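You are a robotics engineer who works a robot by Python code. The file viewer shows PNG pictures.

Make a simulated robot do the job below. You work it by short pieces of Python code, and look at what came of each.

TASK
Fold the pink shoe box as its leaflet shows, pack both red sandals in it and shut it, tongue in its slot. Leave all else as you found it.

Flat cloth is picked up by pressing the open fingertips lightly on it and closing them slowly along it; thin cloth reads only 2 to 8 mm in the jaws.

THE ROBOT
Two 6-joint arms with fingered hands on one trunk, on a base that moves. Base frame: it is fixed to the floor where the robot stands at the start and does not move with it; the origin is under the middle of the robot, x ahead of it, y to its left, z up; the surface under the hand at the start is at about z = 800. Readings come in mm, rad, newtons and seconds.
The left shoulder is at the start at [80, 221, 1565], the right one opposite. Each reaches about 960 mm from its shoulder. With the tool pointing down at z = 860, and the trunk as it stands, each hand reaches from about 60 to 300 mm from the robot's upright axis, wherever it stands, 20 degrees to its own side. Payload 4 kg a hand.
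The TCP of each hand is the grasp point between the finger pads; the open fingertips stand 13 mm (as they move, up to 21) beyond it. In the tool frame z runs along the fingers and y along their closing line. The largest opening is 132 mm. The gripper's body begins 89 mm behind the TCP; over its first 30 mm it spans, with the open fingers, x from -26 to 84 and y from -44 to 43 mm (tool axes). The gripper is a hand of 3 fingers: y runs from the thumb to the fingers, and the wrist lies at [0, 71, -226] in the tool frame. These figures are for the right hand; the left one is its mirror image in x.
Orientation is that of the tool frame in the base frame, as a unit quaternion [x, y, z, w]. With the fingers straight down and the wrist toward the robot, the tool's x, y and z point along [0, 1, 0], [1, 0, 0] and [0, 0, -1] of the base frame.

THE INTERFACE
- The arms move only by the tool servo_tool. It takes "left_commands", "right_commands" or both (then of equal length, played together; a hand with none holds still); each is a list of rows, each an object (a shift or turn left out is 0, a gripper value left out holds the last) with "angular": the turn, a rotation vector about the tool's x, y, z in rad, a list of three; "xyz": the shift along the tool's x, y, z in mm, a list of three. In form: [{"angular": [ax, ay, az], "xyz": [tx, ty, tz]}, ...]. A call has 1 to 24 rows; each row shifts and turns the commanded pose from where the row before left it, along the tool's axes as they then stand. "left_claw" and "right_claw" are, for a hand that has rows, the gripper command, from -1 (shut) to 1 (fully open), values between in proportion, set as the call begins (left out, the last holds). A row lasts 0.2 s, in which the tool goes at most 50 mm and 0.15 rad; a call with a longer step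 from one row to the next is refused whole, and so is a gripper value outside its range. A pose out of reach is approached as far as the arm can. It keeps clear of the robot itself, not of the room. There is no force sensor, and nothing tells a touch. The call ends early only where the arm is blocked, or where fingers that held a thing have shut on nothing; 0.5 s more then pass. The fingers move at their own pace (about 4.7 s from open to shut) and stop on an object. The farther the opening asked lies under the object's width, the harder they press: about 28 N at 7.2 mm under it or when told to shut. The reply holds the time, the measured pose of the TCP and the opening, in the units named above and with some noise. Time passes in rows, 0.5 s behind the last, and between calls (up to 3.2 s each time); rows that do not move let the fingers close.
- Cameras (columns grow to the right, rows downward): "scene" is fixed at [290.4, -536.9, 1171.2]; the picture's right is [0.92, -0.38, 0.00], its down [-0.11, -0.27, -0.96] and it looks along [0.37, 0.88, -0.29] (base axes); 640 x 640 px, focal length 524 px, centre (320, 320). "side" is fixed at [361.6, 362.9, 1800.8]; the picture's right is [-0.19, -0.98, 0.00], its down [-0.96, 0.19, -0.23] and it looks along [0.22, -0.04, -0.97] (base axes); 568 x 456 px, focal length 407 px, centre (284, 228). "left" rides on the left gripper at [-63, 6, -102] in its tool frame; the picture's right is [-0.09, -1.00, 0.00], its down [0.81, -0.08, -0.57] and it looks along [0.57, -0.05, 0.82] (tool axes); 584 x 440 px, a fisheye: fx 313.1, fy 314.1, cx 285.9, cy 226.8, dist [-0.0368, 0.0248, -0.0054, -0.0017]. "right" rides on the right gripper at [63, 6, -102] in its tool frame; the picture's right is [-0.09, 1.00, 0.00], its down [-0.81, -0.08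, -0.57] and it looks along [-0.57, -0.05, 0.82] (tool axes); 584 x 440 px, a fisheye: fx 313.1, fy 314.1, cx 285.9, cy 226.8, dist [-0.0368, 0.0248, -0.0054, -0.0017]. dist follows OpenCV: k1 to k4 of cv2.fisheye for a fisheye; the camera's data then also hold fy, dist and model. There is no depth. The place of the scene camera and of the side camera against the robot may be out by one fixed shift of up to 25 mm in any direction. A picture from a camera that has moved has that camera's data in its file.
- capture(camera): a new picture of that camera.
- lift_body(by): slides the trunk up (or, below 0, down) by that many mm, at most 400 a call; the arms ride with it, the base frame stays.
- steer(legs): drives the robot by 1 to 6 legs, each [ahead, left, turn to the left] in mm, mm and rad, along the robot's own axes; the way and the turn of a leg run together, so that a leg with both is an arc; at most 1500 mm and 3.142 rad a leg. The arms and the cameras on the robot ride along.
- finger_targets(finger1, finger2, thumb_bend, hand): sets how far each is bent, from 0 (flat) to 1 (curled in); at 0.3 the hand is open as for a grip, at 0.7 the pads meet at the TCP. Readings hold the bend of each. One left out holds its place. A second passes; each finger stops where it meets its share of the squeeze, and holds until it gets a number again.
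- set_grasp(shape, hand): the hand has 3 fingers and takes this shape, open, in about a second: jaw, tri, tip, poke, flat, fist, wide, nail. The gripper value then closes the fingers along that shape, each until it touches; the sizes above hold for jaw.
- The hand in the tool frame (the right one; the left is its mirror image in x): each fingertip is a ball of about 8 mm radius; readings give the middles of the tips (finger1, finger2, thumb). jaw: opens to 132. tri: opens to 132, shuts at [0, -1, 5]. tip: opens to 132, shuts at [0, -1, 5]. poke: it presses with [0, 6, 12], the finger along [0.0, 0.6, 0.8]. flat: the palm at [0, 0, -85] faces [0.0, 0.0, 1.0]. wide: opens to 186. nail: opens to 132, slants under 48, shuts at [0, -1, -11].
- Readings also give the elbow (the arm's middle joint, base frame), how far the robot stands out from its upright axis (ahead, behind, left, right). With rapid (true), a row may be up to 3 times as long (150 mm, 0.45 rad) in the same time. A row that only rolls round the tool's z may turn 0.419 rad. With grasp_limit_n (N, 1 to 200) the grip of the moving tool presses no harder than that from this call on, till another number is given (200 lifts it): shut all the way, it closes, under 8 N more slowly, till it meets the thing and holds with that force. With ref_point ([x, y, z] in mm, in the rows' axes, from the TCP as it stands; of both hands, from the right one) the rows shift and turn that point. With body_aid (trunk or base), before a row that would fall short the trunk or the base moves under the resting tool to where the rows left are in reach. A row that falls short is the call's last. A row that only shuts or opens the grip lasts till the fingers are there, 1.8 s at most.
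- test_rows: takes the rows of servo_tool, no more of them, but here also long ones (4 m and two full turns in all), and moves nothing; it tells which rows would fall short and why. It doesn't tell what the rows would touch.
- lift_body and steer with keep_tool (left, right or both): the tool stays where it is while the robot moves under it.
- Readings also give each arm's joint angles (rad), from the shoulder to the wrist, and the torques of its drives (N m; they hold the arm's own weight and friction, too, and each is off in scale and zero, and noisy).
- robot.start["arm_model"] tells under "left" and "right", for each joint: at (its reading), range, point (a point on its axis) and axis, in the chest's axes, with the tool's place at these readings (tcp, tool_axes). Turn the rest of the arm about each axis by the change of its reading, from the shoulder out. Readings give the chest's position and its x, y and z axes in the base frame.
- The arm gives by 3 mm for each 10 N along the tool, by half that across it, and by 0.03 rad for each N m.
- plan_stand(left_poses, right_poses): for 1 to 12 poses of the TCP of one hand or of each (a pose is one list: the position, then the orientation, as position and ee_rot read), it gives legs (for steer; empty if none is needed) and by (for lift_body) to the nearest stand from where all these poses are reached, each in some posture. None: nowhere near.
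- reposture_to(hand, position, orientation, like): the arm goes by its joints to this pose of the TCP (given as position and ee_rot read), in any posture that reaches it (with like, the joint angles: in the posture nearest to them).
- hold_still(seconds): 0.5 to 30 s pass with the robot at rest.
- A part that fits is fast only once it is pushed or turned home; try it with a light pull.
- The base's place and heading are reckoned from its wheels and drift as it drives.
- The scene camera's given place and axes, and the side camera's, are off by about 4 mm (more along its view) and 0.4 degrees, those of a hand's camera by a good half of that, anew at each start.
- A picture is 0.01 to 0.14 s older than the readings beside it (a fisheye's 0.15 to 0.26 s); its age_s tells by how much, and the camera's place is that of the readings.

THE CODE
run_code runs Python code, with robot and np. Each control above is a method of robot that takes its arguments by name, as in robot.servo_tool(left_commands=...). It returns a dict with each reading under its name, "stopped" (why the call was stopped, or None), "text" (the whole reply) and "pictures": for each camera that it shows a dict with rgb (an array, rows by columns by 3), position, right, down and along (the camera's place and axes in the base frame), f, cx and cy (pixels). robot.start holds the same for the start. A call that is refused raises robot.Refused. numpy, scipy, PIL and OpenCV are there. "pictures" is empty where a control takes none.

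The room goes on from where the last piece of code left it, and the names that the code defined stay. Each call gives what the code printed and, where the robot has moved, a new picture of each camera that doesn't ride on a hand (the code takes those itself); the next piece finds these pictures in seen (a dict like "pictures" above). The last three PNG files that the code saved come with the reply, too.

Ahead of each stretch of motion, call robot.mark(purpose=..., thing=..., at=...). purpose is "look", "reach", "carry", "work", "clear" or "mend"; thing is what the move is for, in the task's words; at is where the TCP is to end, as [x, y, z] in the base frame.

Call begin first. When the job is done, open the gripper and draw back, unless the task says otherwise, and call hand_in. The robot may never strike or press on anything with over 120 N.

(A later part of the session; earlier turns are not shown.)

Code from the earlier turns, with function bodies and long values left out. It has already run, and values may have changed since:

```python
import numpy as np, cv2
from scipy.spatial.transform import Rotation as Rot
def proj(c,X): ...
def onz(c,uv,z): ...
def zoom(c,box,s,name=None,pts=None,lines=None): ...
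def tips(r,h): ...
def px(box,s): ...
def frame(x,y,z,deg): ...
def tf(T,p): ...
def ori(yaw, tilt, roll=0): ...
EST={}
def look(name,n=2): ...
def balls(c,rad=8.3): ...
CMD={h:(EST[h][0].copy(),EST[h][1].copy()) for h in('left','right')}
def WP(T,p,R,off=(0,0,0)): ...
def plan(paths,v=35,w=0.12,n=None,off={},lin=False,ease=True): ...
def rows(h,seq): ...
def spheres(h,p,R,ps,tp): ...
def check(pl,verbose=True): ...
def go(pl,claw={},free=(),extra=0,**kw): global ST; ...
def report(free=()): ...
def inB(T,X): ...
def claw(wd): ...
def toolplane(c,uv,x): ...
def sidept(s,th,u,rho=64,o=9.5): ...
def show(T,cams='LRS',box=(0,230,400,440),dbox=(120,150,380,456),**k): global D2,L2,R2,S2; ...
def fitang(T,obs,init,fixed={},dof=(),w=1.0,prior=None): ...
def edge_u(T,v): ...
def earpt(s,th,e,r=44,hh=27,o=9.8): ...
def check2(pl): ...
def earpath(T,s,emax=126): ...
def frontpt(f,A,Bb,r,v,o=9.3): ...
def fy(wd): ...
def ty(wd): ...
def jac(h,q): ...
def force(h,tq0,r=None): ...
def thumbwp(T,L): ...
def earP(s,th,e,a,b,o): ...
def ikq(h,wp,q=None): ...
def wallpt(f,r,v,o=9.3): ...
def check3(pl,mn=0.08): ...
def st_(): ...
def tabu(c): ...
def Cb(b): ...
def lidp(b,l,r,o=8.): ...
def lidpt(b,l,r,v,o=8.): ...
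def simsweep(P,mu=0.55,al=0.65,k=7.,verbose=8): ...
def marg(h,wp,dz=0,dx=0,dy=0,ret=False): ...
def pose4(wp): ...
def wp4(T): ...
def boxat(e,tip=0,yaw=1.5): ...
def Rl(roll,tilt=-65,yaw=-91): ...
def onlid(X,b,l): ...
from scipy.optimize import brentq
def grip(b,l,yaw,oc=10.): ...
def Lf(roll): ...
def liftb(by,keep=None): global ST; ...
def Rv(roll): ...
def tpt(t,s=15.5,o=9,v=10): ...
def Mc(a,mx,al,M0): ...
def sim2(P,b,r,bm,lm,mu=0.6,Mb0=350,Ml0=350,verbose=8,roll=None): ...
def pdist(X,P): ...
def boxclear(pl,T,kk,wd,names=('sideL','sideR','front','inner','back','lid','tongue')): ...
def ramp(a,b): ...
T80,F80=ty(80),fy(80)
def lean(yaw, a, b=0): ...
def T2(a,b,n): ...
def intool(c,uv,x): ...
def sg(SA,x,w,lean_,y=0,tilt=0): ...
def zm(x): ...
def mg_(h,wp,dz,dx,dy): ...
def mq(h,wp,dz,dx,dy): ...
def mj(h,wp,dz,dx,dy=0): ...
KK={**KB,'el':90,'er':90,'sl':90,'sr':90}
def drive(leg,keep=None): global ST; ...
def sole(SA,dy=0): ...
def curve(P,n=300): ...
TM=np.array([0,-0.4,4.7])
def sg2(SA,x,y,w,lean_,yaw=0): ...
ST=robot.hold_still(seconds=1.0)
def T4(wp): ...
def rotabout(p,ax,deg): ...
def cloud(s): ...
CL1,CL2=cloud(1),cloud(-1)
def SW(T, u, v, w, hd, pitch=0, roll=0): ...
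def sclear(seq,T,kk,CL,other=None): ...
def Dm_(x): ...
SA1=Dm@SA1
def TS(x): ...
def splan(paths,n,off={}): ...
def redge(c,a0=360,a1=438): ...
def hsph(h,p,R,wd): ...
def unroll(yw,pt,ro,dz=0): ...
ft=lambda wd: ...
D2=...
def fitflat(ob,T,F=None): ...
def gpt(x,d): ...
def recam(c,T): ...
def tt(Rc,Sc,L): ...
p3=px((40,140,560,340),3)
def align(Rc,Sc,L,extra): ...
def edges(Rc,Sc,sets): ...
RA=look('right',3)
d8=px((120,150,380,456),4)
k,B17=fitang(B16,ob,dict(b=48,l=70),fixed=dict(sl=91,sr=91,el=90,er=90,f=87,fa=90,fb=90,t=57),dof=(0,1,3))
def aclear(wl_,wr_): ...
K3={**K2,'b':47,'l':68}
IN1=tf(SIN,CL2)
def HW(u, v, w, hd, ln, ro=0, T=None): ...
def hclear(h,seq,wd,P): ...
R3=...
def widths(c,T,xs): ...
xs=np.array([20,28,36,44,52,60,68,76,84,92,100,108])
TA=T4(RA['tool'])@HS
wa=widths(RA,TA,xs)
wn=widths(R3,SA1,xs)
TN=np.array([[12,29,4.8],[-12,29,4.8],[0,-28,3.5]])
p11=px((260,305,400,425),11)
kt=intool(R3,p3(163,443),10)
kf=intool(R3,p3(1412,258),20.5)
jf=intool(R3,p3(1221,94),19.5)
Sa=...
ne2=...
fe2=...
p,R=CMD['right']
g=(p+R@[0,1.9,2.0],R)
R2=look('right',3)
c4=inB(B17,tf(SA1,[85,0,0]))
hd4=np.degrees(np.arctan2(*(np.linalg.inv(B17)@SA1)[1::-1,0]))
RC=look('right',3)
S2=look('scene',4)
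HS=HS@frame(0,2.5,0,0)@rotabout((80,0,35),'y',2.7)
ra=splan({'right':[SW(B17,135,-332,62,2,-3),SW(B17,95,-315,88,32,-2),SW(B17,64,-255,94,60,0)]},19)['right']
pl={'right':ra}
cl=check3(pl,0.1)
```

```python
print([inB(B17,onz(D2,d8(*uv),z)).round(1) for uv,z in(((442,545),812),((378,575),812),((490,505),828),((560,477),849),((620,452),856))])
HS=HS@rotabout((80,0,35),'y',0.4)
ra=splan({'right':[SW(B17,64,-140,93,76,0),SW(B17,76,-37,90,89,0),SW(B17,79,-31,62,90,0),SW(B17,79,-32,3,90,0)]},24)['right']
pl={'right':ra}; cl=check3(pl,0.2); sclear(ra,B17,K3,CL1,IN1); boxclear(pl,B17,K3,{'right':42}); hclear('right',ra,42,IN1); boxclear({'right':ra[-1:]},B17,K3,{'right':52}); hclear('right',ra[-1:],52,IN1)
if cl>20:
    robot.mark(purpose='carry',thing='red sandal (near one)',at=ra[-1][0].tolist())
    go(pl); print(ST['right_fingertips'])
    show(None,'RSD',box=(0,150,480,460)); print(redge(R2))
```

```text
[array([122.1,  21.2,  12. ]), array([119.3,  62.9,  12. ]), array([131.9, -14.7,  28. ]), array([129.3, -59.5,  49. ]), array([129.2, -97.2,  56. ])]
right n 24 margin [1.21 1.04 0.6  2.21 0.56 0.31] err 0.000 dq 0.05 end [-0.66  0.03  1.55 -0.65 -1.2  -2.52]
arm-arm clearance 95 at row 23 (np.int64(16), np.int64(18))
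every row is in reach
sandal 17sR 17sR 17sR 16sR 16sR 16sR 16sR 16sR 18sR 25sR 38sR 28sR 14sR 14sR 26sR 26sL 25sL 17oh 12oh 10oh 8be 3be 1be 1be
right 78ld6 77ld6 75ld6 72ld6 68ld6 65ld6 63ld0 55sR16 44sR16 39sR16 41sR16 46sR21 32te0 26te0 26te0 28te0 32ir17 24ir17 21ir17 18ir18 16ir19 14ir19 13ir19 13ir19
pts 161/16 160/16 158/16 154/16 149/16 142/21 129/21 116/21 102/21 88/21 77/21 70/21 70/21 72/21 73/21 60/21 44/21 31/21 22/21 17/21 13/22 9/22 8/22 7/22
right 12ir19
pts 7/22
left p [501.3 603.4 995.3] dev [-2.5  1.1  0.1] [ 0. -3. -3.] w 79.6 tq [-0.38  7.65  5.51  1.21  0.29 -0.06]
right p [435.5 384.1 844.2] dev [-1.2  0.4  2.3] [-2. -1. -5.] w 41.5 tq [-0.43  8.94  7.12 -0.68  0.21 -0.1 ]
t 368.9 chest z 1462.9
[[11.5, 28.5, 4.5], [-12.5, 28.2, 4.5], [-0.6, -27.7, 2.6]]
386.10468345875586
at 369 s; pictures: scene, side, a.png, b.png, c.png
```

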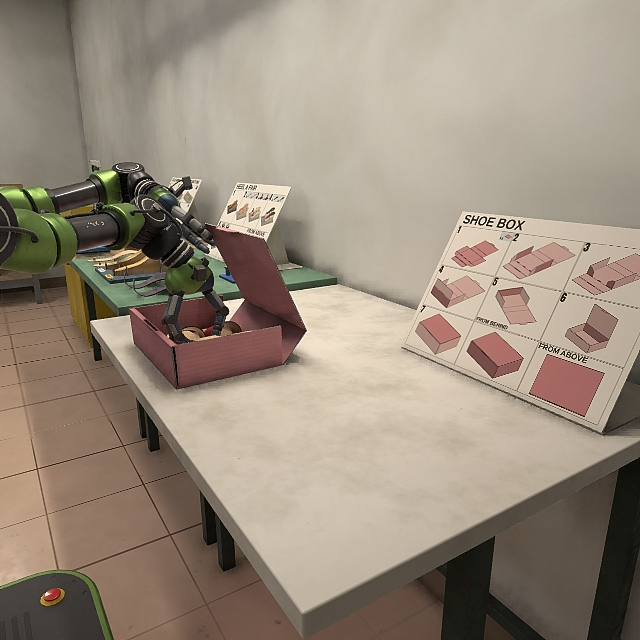

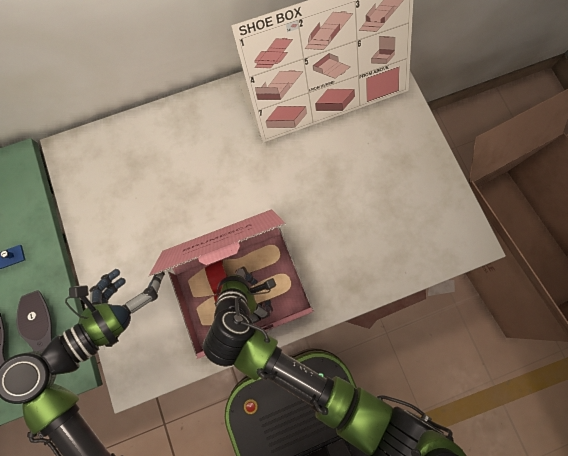

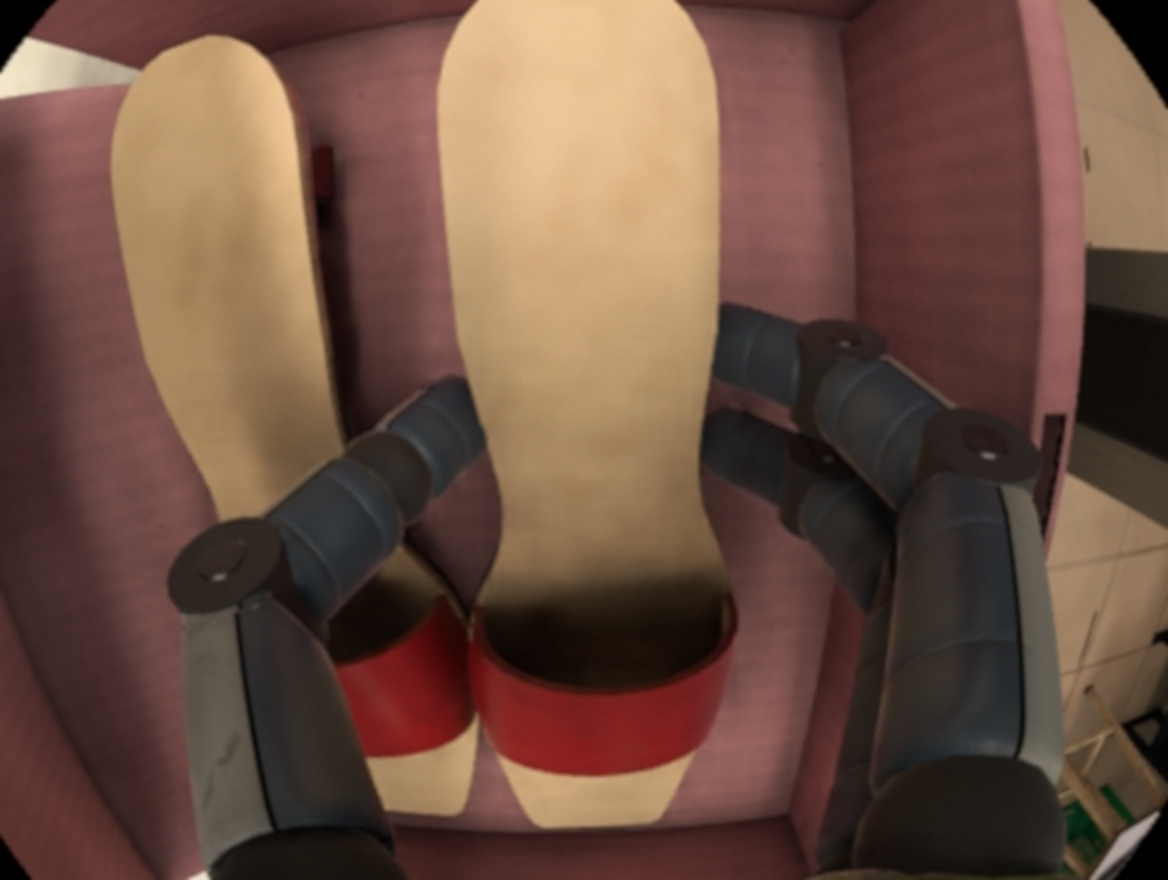

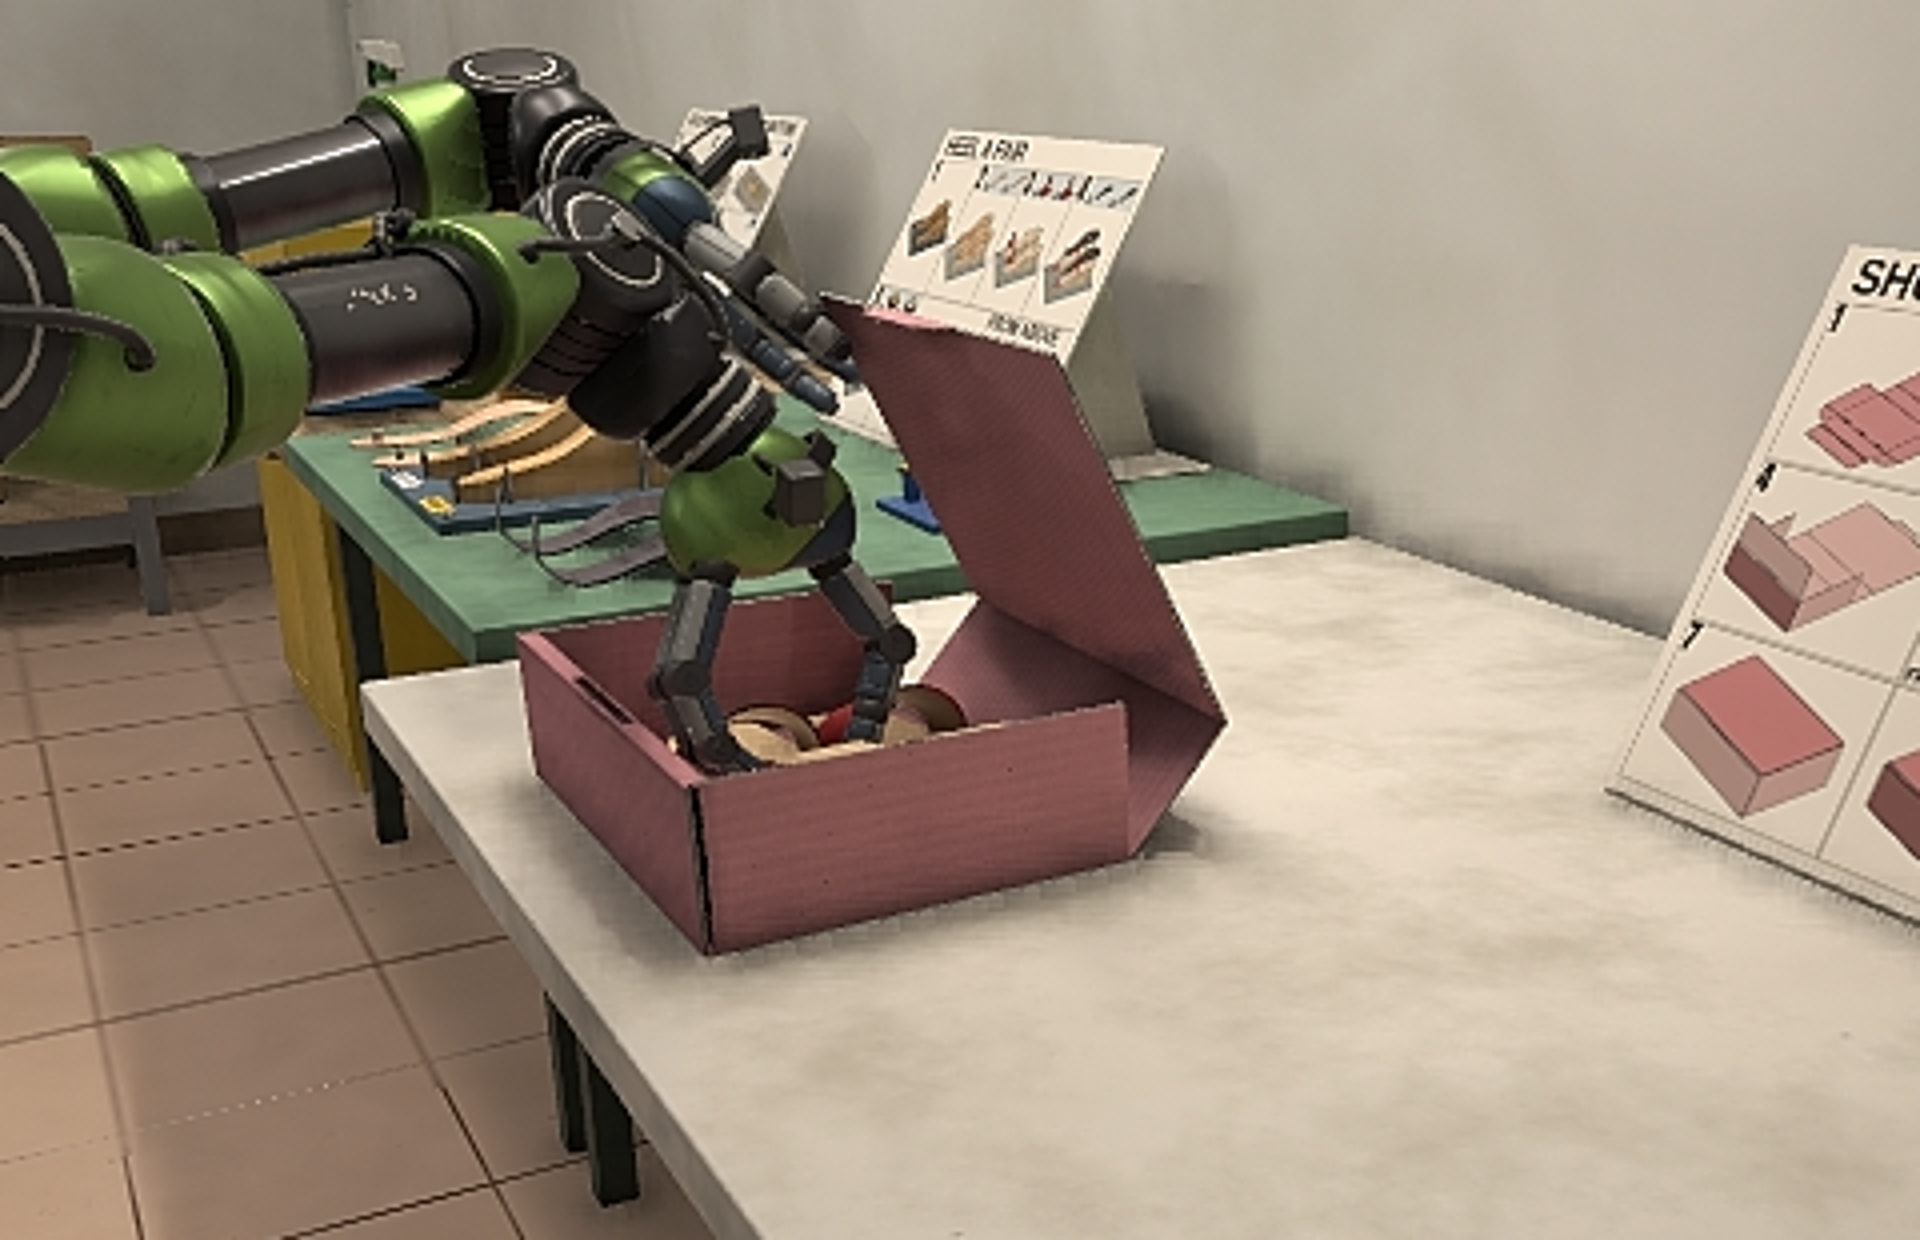

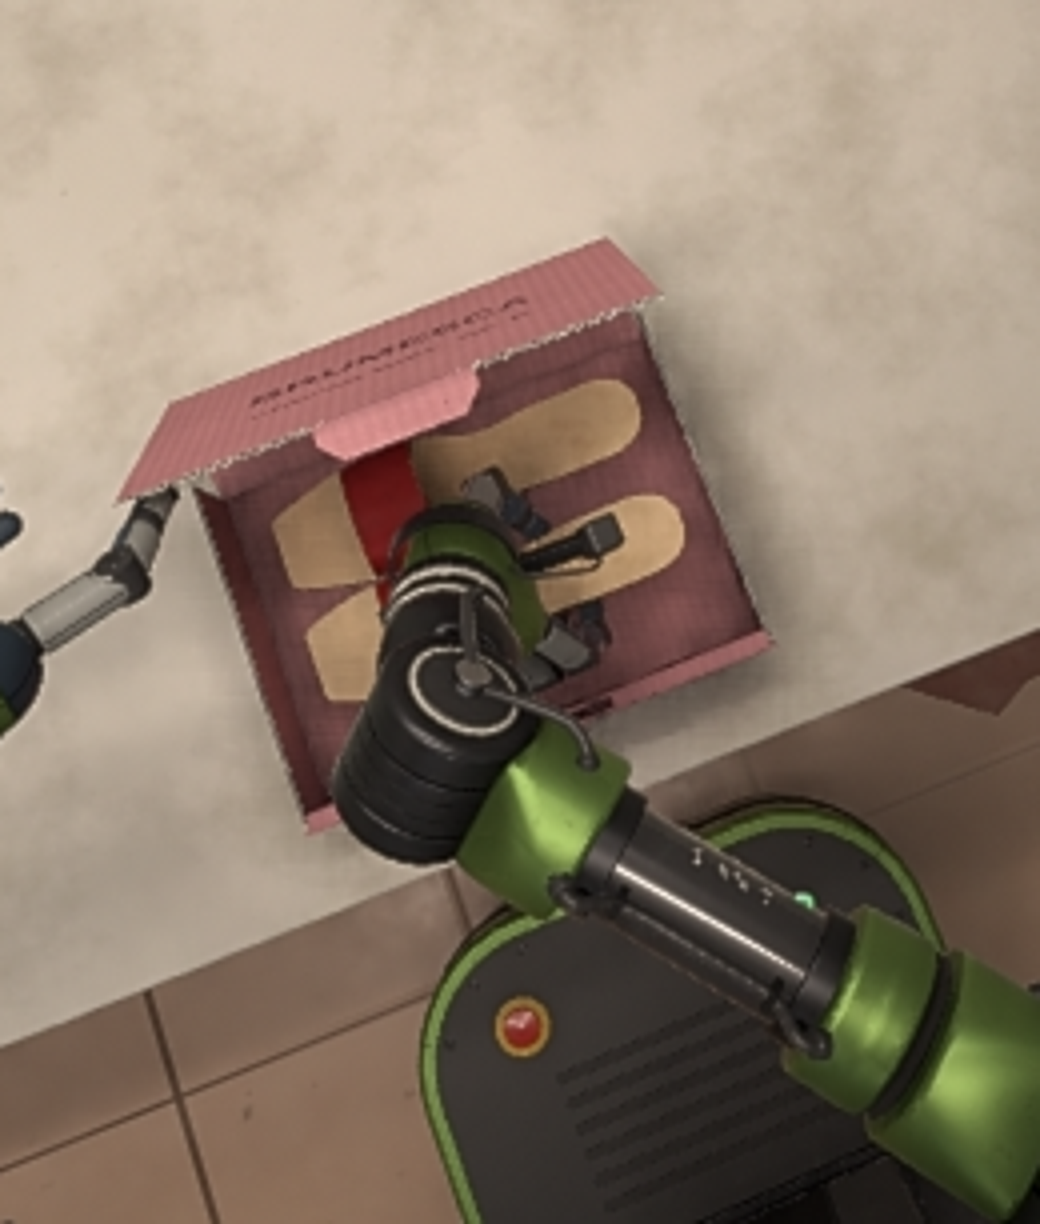

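```python
def Lstop(ro,u=-16,v=-35,w=46,wd=80):
    return WP(B17,(u,v,w),ori(90+np.degrees(np.arctan2(12*np.cos(np.radians(ro))-1,wd+17)),0,ro),ty(wd))
for ro in(-15,-22,-30,-38):
    for v in(-35,-10):
        wp=Lstop(ro,v=v); t=robot.test_rows(left_commands=rows('left',[WP(B17,(0,220,150),ori(90,0,ro)),WP(B17,(-50,150,90),ori(92,0,ro)),wp]),right_commands=rows('right',[HW(80,-110,108,64,10,0),HW(100,-250,150,64,10,0),HW(200,-250,150,64,10,0)]))['text'].split('\n')[0]
        print(ro,v,mj('left',wp,0,0),t[:150])
WD=120
def Rclose(b,th,v=0,yaw=180,rf=None,dn=14,gap=0,lift=0,wd=WD):
    # fingers on the lid (angle th), thumb tip dn under the corner and behind it
    D=wd+17.5; a=np.radians(th); e=np.array([np.cos(a),np.sin(a)]); n=np.array([np.sin(a),-np.cos(a)])
    t=Cb(b)-e*(9.5+gap)-n*dn; h=dn+8.5+lift; f=t+e*np.sqrt(D*D-h*h)+n*h
    tau=np.degrees(np.arctan2(f[1]-t[1],t[0]-f[0]))+0.5
    return WP(B17,(t[0],v,t[1]),lean(yaw,-tau,0),ty(wd))
for b,th in((52,150),(54,155),(62,160),(70,165),(83,174),(90,180)):
    wp=Rclose(b,th,-10); print(b,th,marg('right',wp,ret=True),aclear(Lstop(-22),wp))
```

```text
-15 -35  0.65/2 j2-0.31 every row is in reach
-15 -10  0.62/2 j2-0.35 every row is in reach
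-22 -35  0.64/2 j2-0.36 every row is in reach
-22 -10  0.61/2 j2-0.40 every row is in reach
-30 -35  0.65/2 j2-0.41 left hand would fall short: row 1, 2 (row 1: the arm would meet the robot's body; short by 39.0 mm and 0.105 rad; another posture of the arm reaches t
-30 -10  0.62/2 j2-0.45 left hand would fall short: row 1, 2 (row 1: the arm would meet the robot's body; short by 39.0 mm and 0.105 rad; another posture of the arm reaches t
-38 -35  0.68/2 j2-0.44 left hand would fall short: row 1, 2, 3 (row 1: the arm would meet the robot's body; short by 58.0 mm and 0.14 rad; another posture of the arm reaches
-38 -10  0.65/2 j2-0.49 left hand would fall short: row 1, 2, 3 (row 1: the arm would meet the robot's body; short by 58.0 mm and 0.14 rad; another posture of the arm reaches
52 150 (np.float64(0.19468158780185307), 5, array([-0.32,  0.81,  0.5 , -0.  , -1.32, -2.81]))  131( 2,21)m0.64
54 155 (np.float64(0.21249768260019497), 5, array([-0.33,  0.67,  0.78, -0.03, -1.37, -2.79]))  105(18,22)m0.64
62 160 (np.float64(0.23193839564315333), 5, array([-0.35,  0.54,  1.02, -0.06, -1.4 , -2.77]))   89( 2,21)m0.64
70 165 (np.float64(0.25310960981412345), 5, array([-0.37,  0.44,  1.19, -0.1 , -1.39, -2.75]))   78( 2,20)m0.64
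83 174 (np.float64(0.30124217255397845), 5, array([-0.42,  0.29,  1.41, -0.18, -1.32, -2.7 ]))   58( 2,20)m0.64
90 180 (np.float64(0.34472655210353986), 5, array([-0.45,  0.2 ,  1.51, -0.24, -1.25, -2.66]))   49( 2,19)m0.64
at 369 s; pictures: scene, side
```

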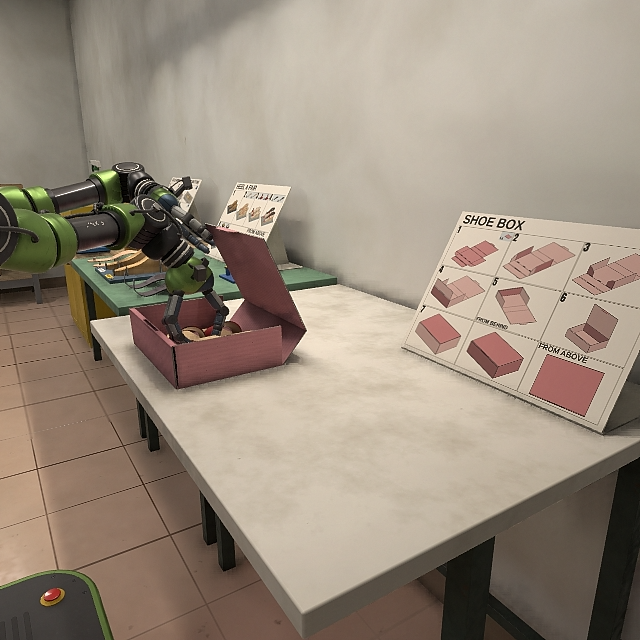

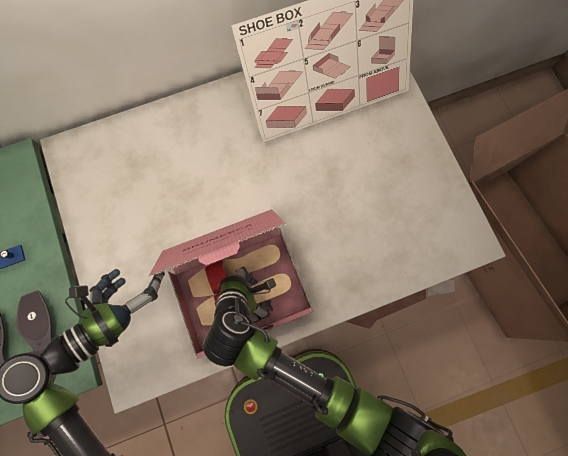

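```python
p,R=CMD['right']; dn=(p+[0,0,-2.5],R)
T=T4(EST['right'])@HS; c=tf(T,[85,0,32]); e=Rot.from_matrix(T[:3,:3]).as_euler('ZYX',degrees=True); SIN2=frame(c[0],c[1],802,e[0])@frame(-85,0,0,0); IN2=tf(SIN2,CL1); print(inB(B17,c),e)
tm=inB(B17,p+R@TM); print(tm)
CMD['right']=dn
ra=plan({'right':[HW(tm[0],tm[1]+2,72,90,19,0),HW(76,-75,108,82,12,0),HW(84,-165,128,76,4,0),HW(135,-212,155,72,0,3)]},v=30,w=0.1,off={'right':TM})['right']; CMD['right']=(p,R)
ra=[dn]*3+ra
RL2=ori(90,-28,-43)
la=splan({'left':[WP(B17,lidpt(48,76,172,122,-12),RL2,T80),WP(B17,lidpt(50,86,170,123,-16),RL2,T80),WP(B17,(88,150,158),ori(90,-22,-38),T80),WP(B17,(55,160,146),ori(90,-14,-30),T80)]},13)['left']
la=[CMD['left']]*8+la; print(len(ra),len(la)); 
n=len(la); CMD['right']=dn; ra=[dn]*3+plan({'right':[HW(tm[0],tm[1]+2,72,90,19,0),HW(76,-75,108,82,12,0),HW(84,-165,128,76,4,0),HW(135,-212,155,72,0,3),HW(225,-205,172,72,0,8)]},v=30,w=0.1,n=n-3,off={'right':TM})['right']; CMD['right']=(p,R)
pl={'left':la,'right':ra}; cl=check3(pl,0.2)
boxclear(pl,B17,K3,{'left':80,'right':54}); boxclear(pl,B17,KK,{'left':80,'right':54}); hclear('right',ra,54,np.r_[IN1,IN2])
```

```text
[ 78.97 -31.61  37.15] [99.33  0.   -0.05]
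[ 79.1  -38.8   37.41]
14 21
left n 21 margin [1.49 0.89 0.55 1.56 0.32 1.91] err 0.000 dq 0.06 end [ 0.36 -0.27  2.01  1.05 -1.68  1.09]
right n 21 margin [1.19 1.03 0.55 2.2  0.59 0.18] err 0.000 dq 0.08 end [-0.03  0.32  1.62 -0.19 -1.42 -2.81]
arm-arm clearance 95 at row 3 (np.int64(16), np.int64(18))
every row is in reach
left 4ld21 4ld21 4ld21 4ld21 4ld21 4ld21 4ld21 4ld21 5ld21 10ld21 20ld21 35ld21 54ld21 74ld21 76sL21 74sL21 71sL21 68sL21 66sL21 66sL21 65sL21
right 11ir19 11ir19 11ir19 15ir18 18ir17 26ir17 31te0 32te0 41sR21 35sR21 37sR16 40sR16 42ld0 36ld6 35ld6 40ld6 47ld6 47ld20 38ld19 33ld19 32ld19
left 40ld22 40ld22 40ld22 40ld22 40ld22 40ld22 40ld22 40ld22 39ld22 34ld22 24ld22 9ld22 -9ld22 10ld22 21ld22 34ld22 45ld22 54ld22 60ld22 63ld22 64ld22
right -7te8 -7te8 -7te8 -10te2 -26te2 -25te0 -16te0 -5ld0 -8ld25 -10ld25 -4ld25 17ld0 30ld6 38ld20 41ld19 39ld19 42ld17 45ld17 50ld17 54ld16 56ld16
pts 4/11 4/11 4/11 4/11 17/11 33/21 41/16 48/21 50/21 51/16 55/16 65/16 77/16 90/16 104/16 117/16 119/16 121/16 125/16 128/16 129/16
at 369 s; pictures: scene, side
```

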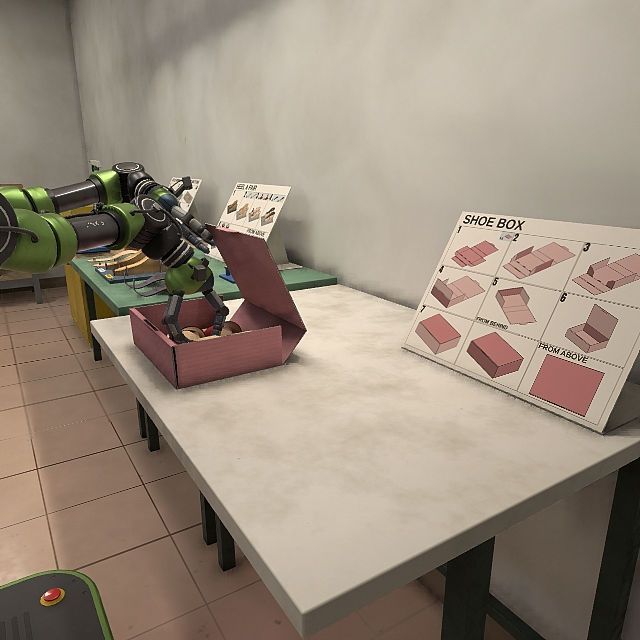

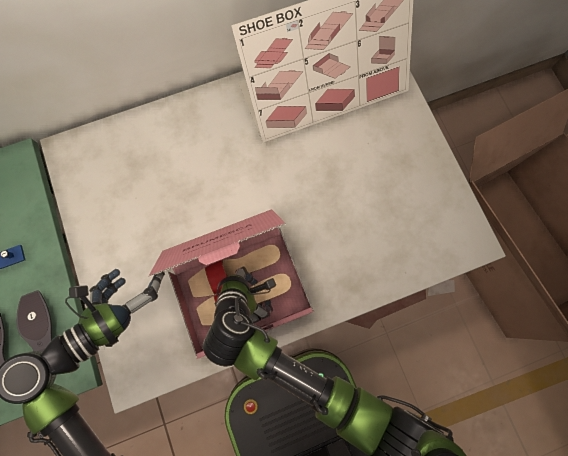

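```python
la=[la[0]]+la; n=len(la); CMD['right']=dn
ra=[dn]*3+plan({'right':[HW(tm[0],tm[1]+2,72,90,19,0),HW(76,-75,108,80,12,0),HW(84,-165,128,68,4,0),HW(135,-218,155,60,0,3),HW(230,-208,172,60,0,8)]},v=30,w=0.1,n=n-3,off={'right':TM})['right']; CMD['right']=(p,R)
pl={'left':la,'right':ra}; cl=check3(pl,0.2); boxclear(pl,B17,K3,{'left':80,'right':54})
if cl>30:
    robot.mark(purpose='clear',thing='red sandal (near one)',at=ra[-1][0].tolist())
    go(pl,claw={'right':claw(54)},free=('left','right'))
    show(None,'LSD',box=(0,150,480,460))
```

```text
left n 22 margin [1.49 0.89 0.55 1.56 0.32 1.91] err 0.000 dq 0.06 end [ 0.36 -0.27  2.01  1.05 -1.68  1.09]
right n 22 margin [1.19 1.05 0.57 2.2  0.54 0.38] err 0.000 dq 0.08 end [-0.04  0.34  1.59 -0.29 -1.46 -2.61]
arm-arm clearance 95 at row 3 (np.int64(16), np.int64(18))
every row is in reach
left 4ld21 4ld21 4ld21 4ld21 4ld21 4ld21 4ld21 4ld21 4ld21 5ld21 10ld21 20ld21 35ld21 54ld21 74ld21 76sL21 74sL21 71sL21 68sL21 66sL21 66sL21 65sL21
right 11ir19 11ir19 11ir19 15ir18 18ir17 25ir17 32te0 30te0 39te0 36sR21 36sR11 38sR16 43ld0 36ld6 36ld6 43ld6 49ld7 51ld20 40ld19 32ld19 30ld17 28ld17
left p [376.5 622.  940.2] dev [ 0.  -0.8  1.1] [-2. -1. -1.] w 79.6 tq [-0.86  3.36  5.88  0.98  0.08  0.  ]
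right p [614.9 242.4 976. ] dev [ 0.5  2.1 -0.7] [-3. -1. -5.] w 54.0 tq [-0.26 14.11  6.89 -0.29  0.2   0.04]
t 373.7 chest z 1464.1
at 374 s; pictures: scene, side, a.png, b.png, c.png
```

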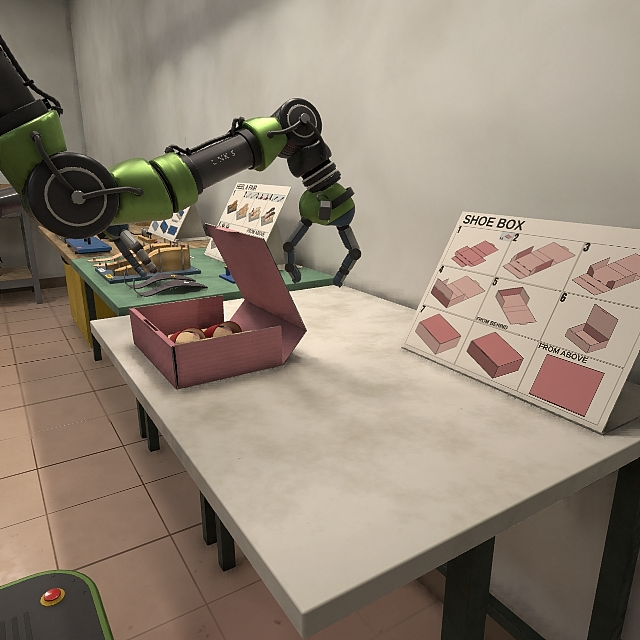

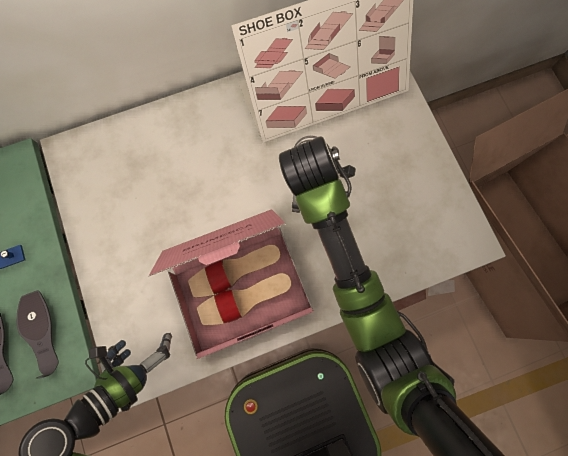

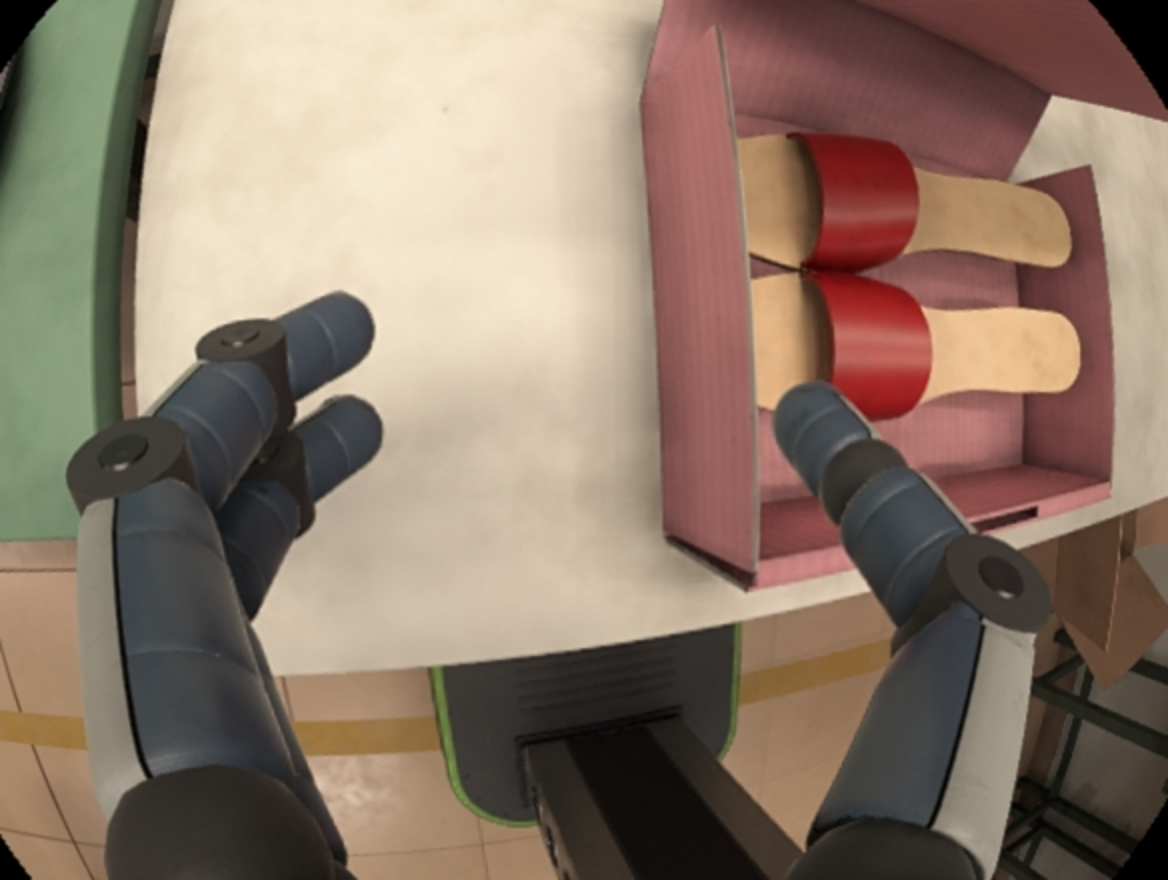

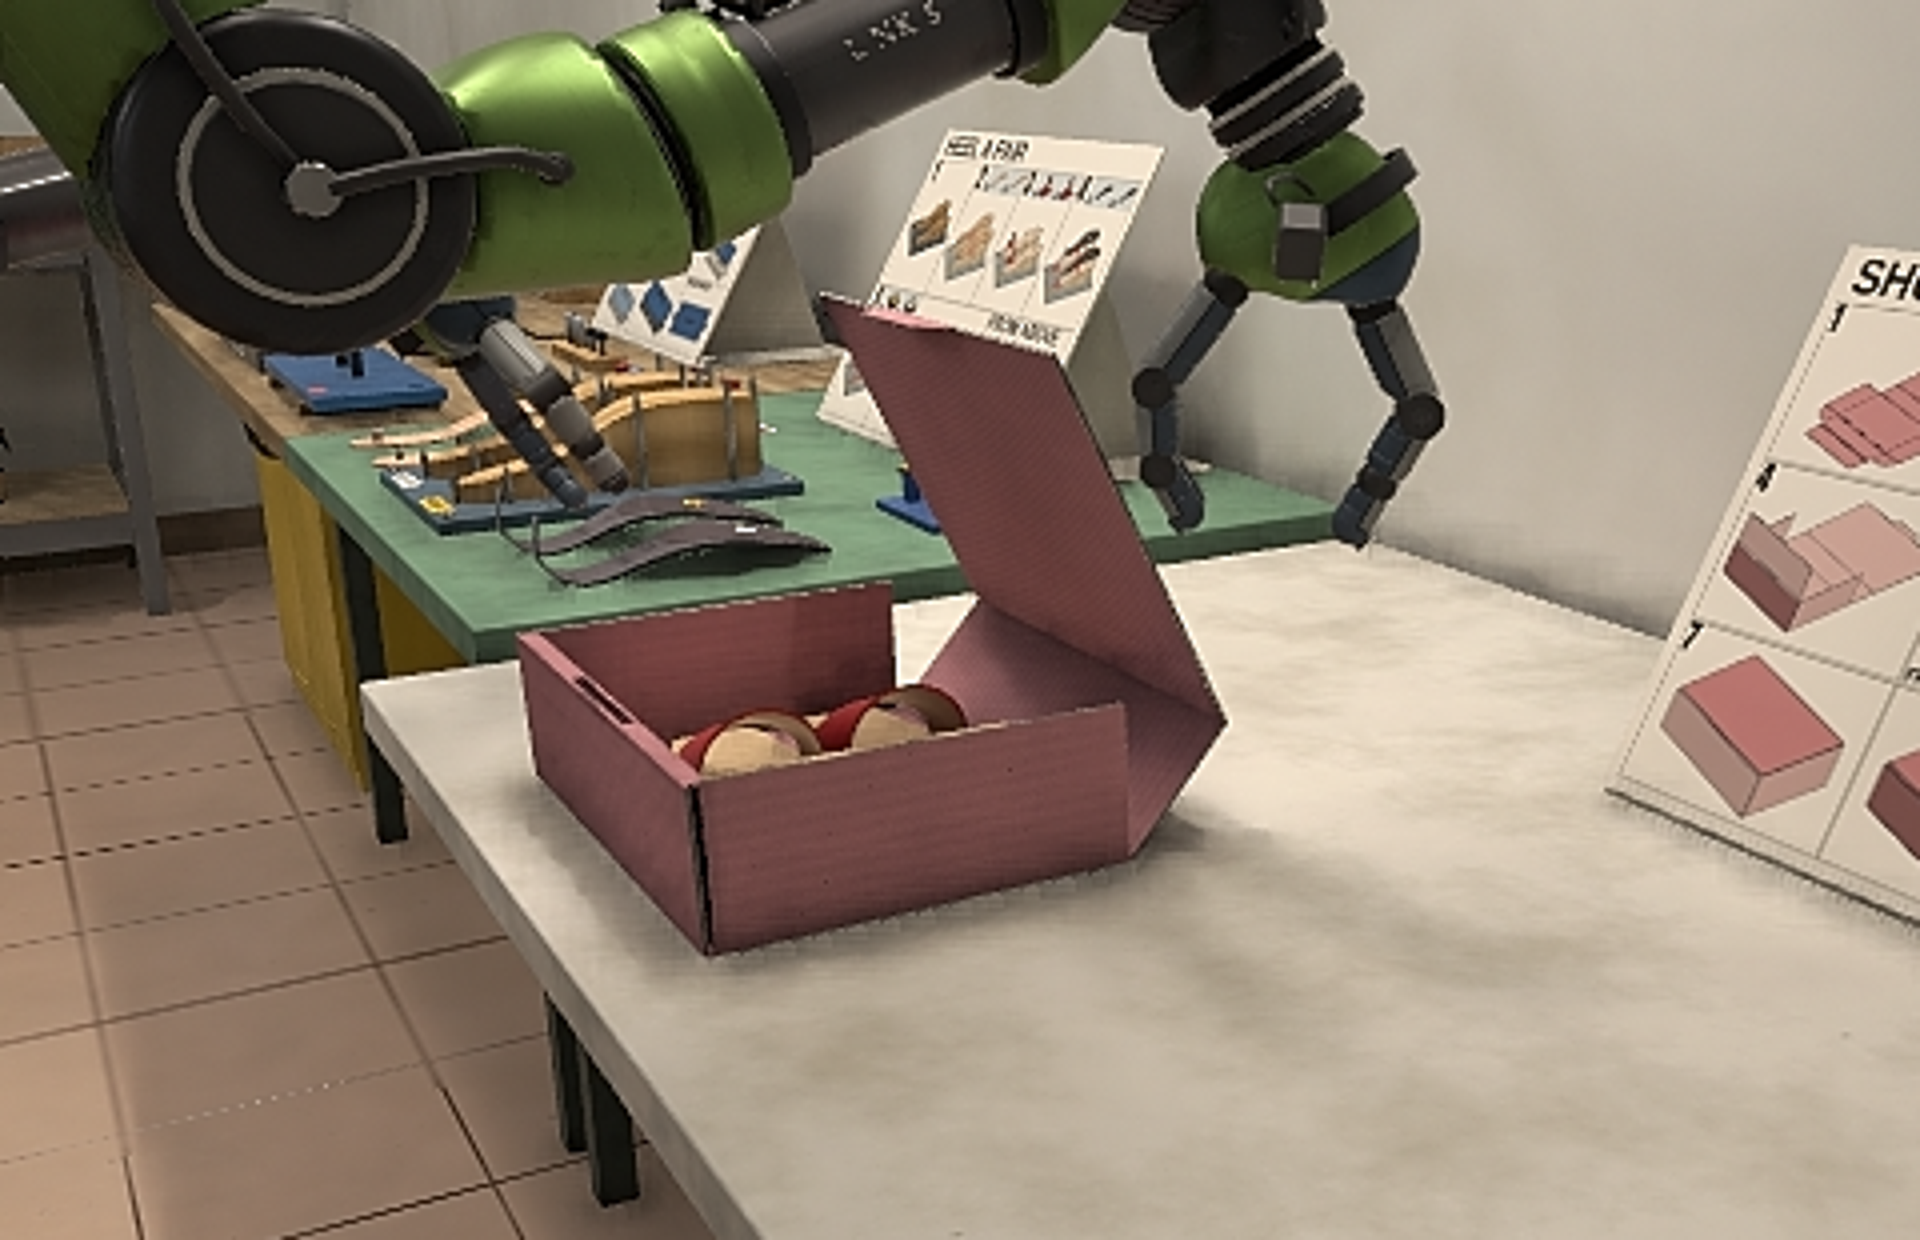

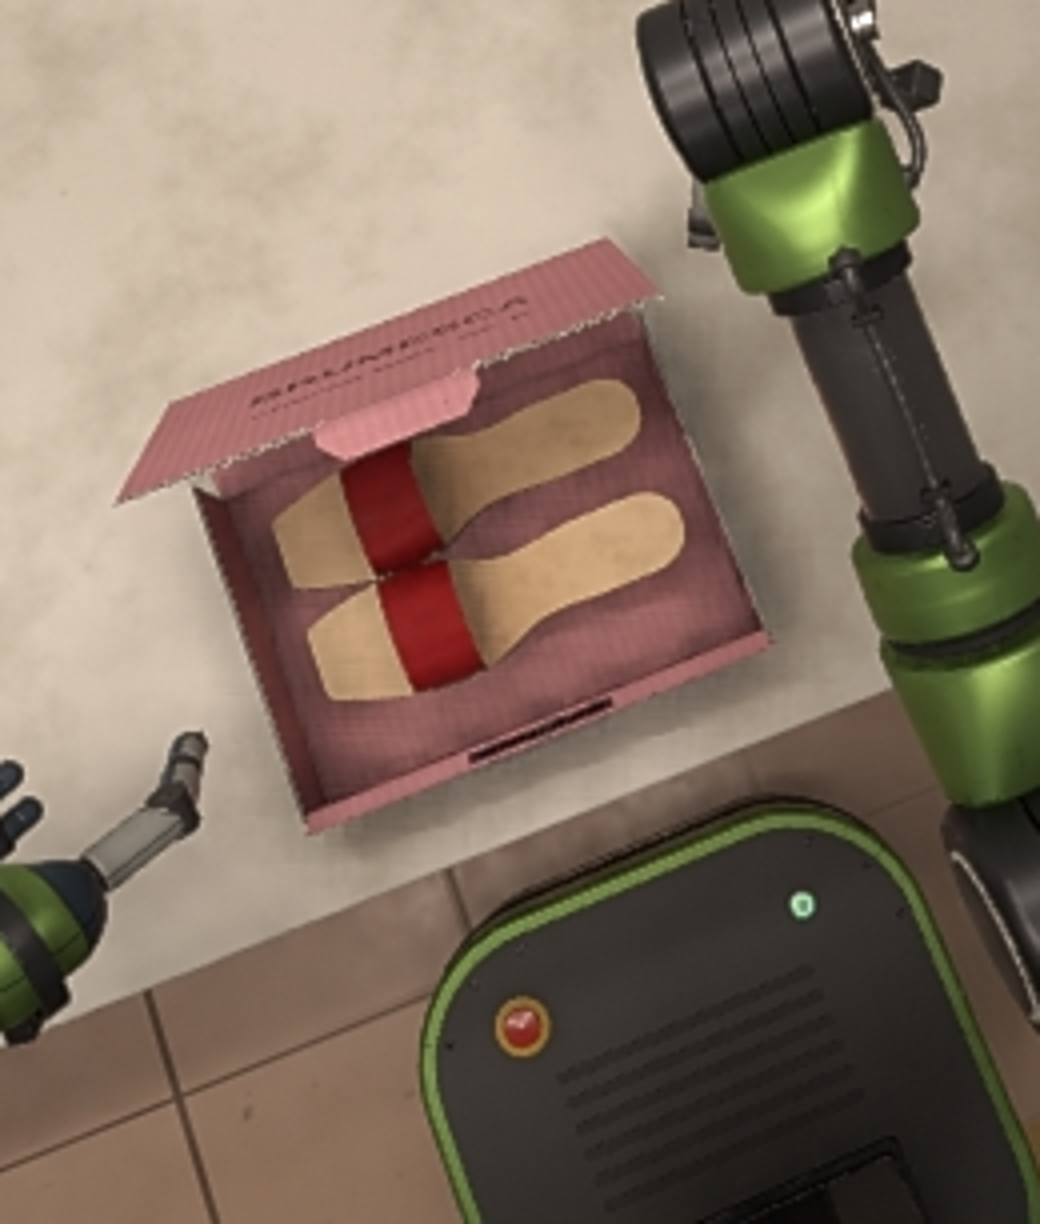

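```python
YW=166; VT=-18
def Rclose(b,th,v=VT,yaw=YW,dn=14,gap=0,lift=0,wd=WD,T=None):
    a=np.radians(th); e=np.array([np.cos(a),np.sin(a)]); n=np.array([np.sin(a),-np.cos(a)])
    t=Cb(b)-e*(9.5+gap)-n*dn
    def f(tau):
        R=lean(yaw,-tau,0); return min(((R@(fy(wd)+[s*12,0,-0.5]-ty(wd)))[[0,2]]+t-Cb(b))@n for s in(1,-1))-(8.7+lift)
    tau=brentq(f,-20,70)
    return WP(B17 if T is None else T,(t[0],v,t[1]),lean(yaw,-tau,0),ty(wd))
FW=fy(WD)
C0=Rclose(50,149,gap=5); print(onlid(inB(B17,C0[0]+C0[1]@FW),50,99),marg('right',C0,ret=True))
wr=[WP(B17,(236,-105,176),lean(156,0,4),FW),WP(B17,(226,-10,172),lean(163,-8,0),FW),WP(B17,lidpt(47,78,122,12,9),lean(YW,-16,0),FW),WP(B17,lidpt(48,90,120,15,9),lean(YW,-28,0),FW),C0]
wl=[WP(B17,(5,120,122),ori(91,-4,-22),T80),WP(B17,(-32,40,84),ori(94,0,-20),T80),WP(B17,(-34,-25,54),ori(96,0,-21),T80),Lstop(-22,u=-16.5,v=-42,w=44)]
ra=plan({'right':wr},v=26,w=0.07,n=22,off={'right':FW})['right']; la=plan({'left':wl},n=15)['left']; la+=[la[-1]]*7
pl={'left':la,'right':ra}; cl=check3(pl,0.2); boxclear(pl,B17,{**K3,'f':87},{'left':80,'right':ramp(54,WD)}); boxclear(pl,B17,{**K3,'b':50,'l':99,'f':87},{'left':80,'right':ramp(54,WD)})
print([marg('right',w) for w in ra])
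```

```text
[[117.16  15.31   8.73]] (-9, None)
left n 22 margin [1.16 0.65 0.4  1.84 0.34 0.9 ] err 0.000 dq 0.11 end [-0.71 -0.35  1.91  0.33 -0.83  2.1 ]
right n 22 margin [1.49 1.21 0.2  2.49 0.57 0.41] err 0.069 dq 0.23 end [-0.35  0.95  0.23 -0.13 -1.28 -2.55]
arm-arm clearance 92 at row 13 (np.int64(18), np.int64(22))
right hand would fall short: row 21 (row 21: the arm is stretched; short by 6.0 mm and 0.035 rad; the last pose is in reach with the trunk moved by -50.0 mm; with body_aid the robot looks for a place from which the rows are in reach)
left 62sL21 54sL21 46sL21 38ir21 31ir21 24ft21 20ft21 18ft21 14ft16 14ft16 16ft16 18ft16 16ft16 6ft16 1ft16 1ft16 1ft16 1ft16 1ft16 1ft16 1ft16 1ft16
right 25ld17 25ld17 31ld12 33ld12 37ld12 39ld11 38ld11 35ld11 30ld11 24ld11 13ld11 -3ld11 -3ld12 -8ld12 -6ld17 -8ld13 -9ld18 -5ld18 -8ld14 -11ld14 -11ld19 -10ld19
left 33ld21 45ld21 46sL21 38ir21 31ir21 24ft21 20ft21 18ft21 14ft16 14ft16 16ft16 18ft16 16ft16 6ft16 1ft16 1ft16 1ft16 1ft16 1ft16 1ft16 1ft16 1ft16
right 81ld16 84ld16 86ld11 88ld11 90ld11 90ld11 89ld11 87ld11 84ld11 80ld11 73ld11 62ld11 50ld11 43ld11 36ld11 29ld11 22ld11 17ld16 11ld16 5ld16 1ld16 0ld16
[' 0.41/5', ' 0.42/5', ' 0.43/5', ' 0.45/5', ' 0.47/5', ' 0.48/5', ' 0.49/5', ' 0.50/5', ' 0.51/5', ' 0.52/5', ' 0.51/5', ' 0.50/5', ' 0.49/5', ' 0.48/5', ' 0.48/5', ' 0.47/5', ' 0.47/5', ' 0.47/5', ' 0.43/2', '  --   ', '  --   ', '  --   ']
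at 374 s; pictures: scene, side
```

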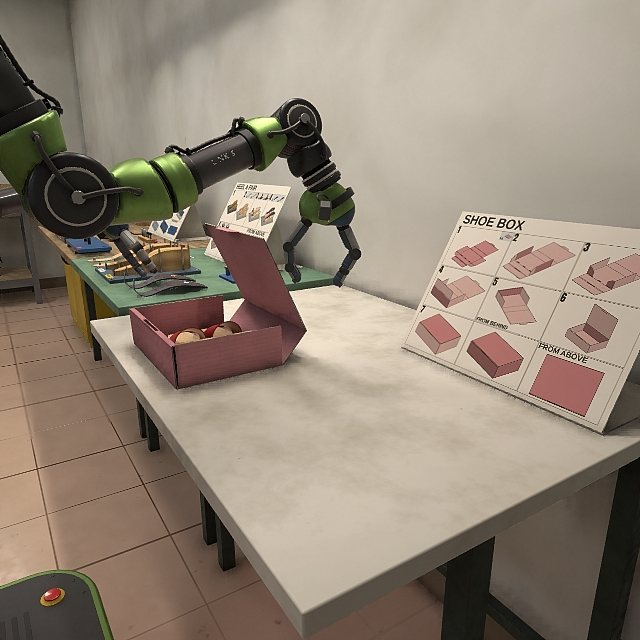

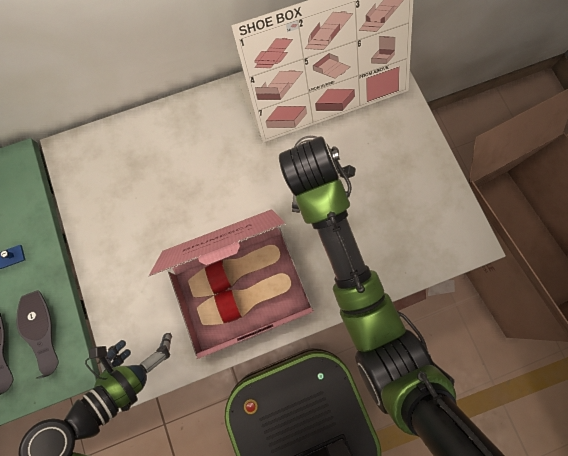

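```python
C0=Rclose(52,155,dn=4,gap=6); print(onlid(inB(B17,C0[0]+C0[1]@FW),52,103),marg('right',C0,ret=True))
wr=[WP(B17,(236,-105,176),lean(156,0,4),FW),WP(B17,(226,-10,172),lean(163,-6,0),FW),WP(B17,lidpt(47,78,122,12,9),lean(YW,-12,0),FW),WP(B17,lidpt(49,92,120,15,9),lean(YW,-22,0),FW),C0]
ra=plan({'right':wr},v=26,w=0.07,n=23,off={'right':FW})['right']; la+=[la[-1]]
pl={'left':la,'right':ra}; cl=check3(pl,0.2)
if cl>30:
    robot.mark(purpose='reach',thing='lid of the pink shoe box',at=C0[0].tolist())
    go(pl,claw={'right':claw(WD)})
    print(inB(B17,tips(ST,'left')),inB(B17,tips(ST,'right')))
    show(None,'LSR',box=(0,200,400,440))
```

```text
[[117.52  15.31   8.51]] (np.float64(0.4845755872139623), 5, array([-0.38,  0.7 ,  0.73, -0.2 , -1.37, -2.52]))
left n 23 margin [1.16 0.65 0.4  1.84 0.34 0.9 ] err 0.000 dq 0.11 end [-0.71 -0.35  1.91  0.33 -0.83  2.1 ]
right n 23 margin [1.48 1.46 0.69 2.48 0.57 0.41] err 0.000 dq 0.08 end [-0.38  0.7   0.73 -0.2  -1.37 -2.52]
arm-arm clearance 81 at row 14 (np.int64(18), np.int64(22))
every row is in reach
left p [327.  411.8 847.2] dev [-2.   1.7 -0.5] [ 1. -4.  2.] w 79.6 tq [-0.44  1.86  6.19  0.17  0.63 -0.07]
right p [555.1 439.7 891.5] dev [ 1.1 -0.2  1.7] [ 6.  1. -1.] w 119.8 tq [-0.13 18.76  6.47 -0.2  -0.26 -0.12]
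t 379.6 chest z 1464.1
[[-16.67  58.01  46.99]
 [-38.64  53.57  37.87]
 [-17.55 -40.33  43.83]] [[142.85   2.96 123.2 ]
 [148.45  26.72 120.1 ]
 [260.18 -17.97  53.29]]
at 380 s; pictures: scene, side, a.png, b.png, c.png
```

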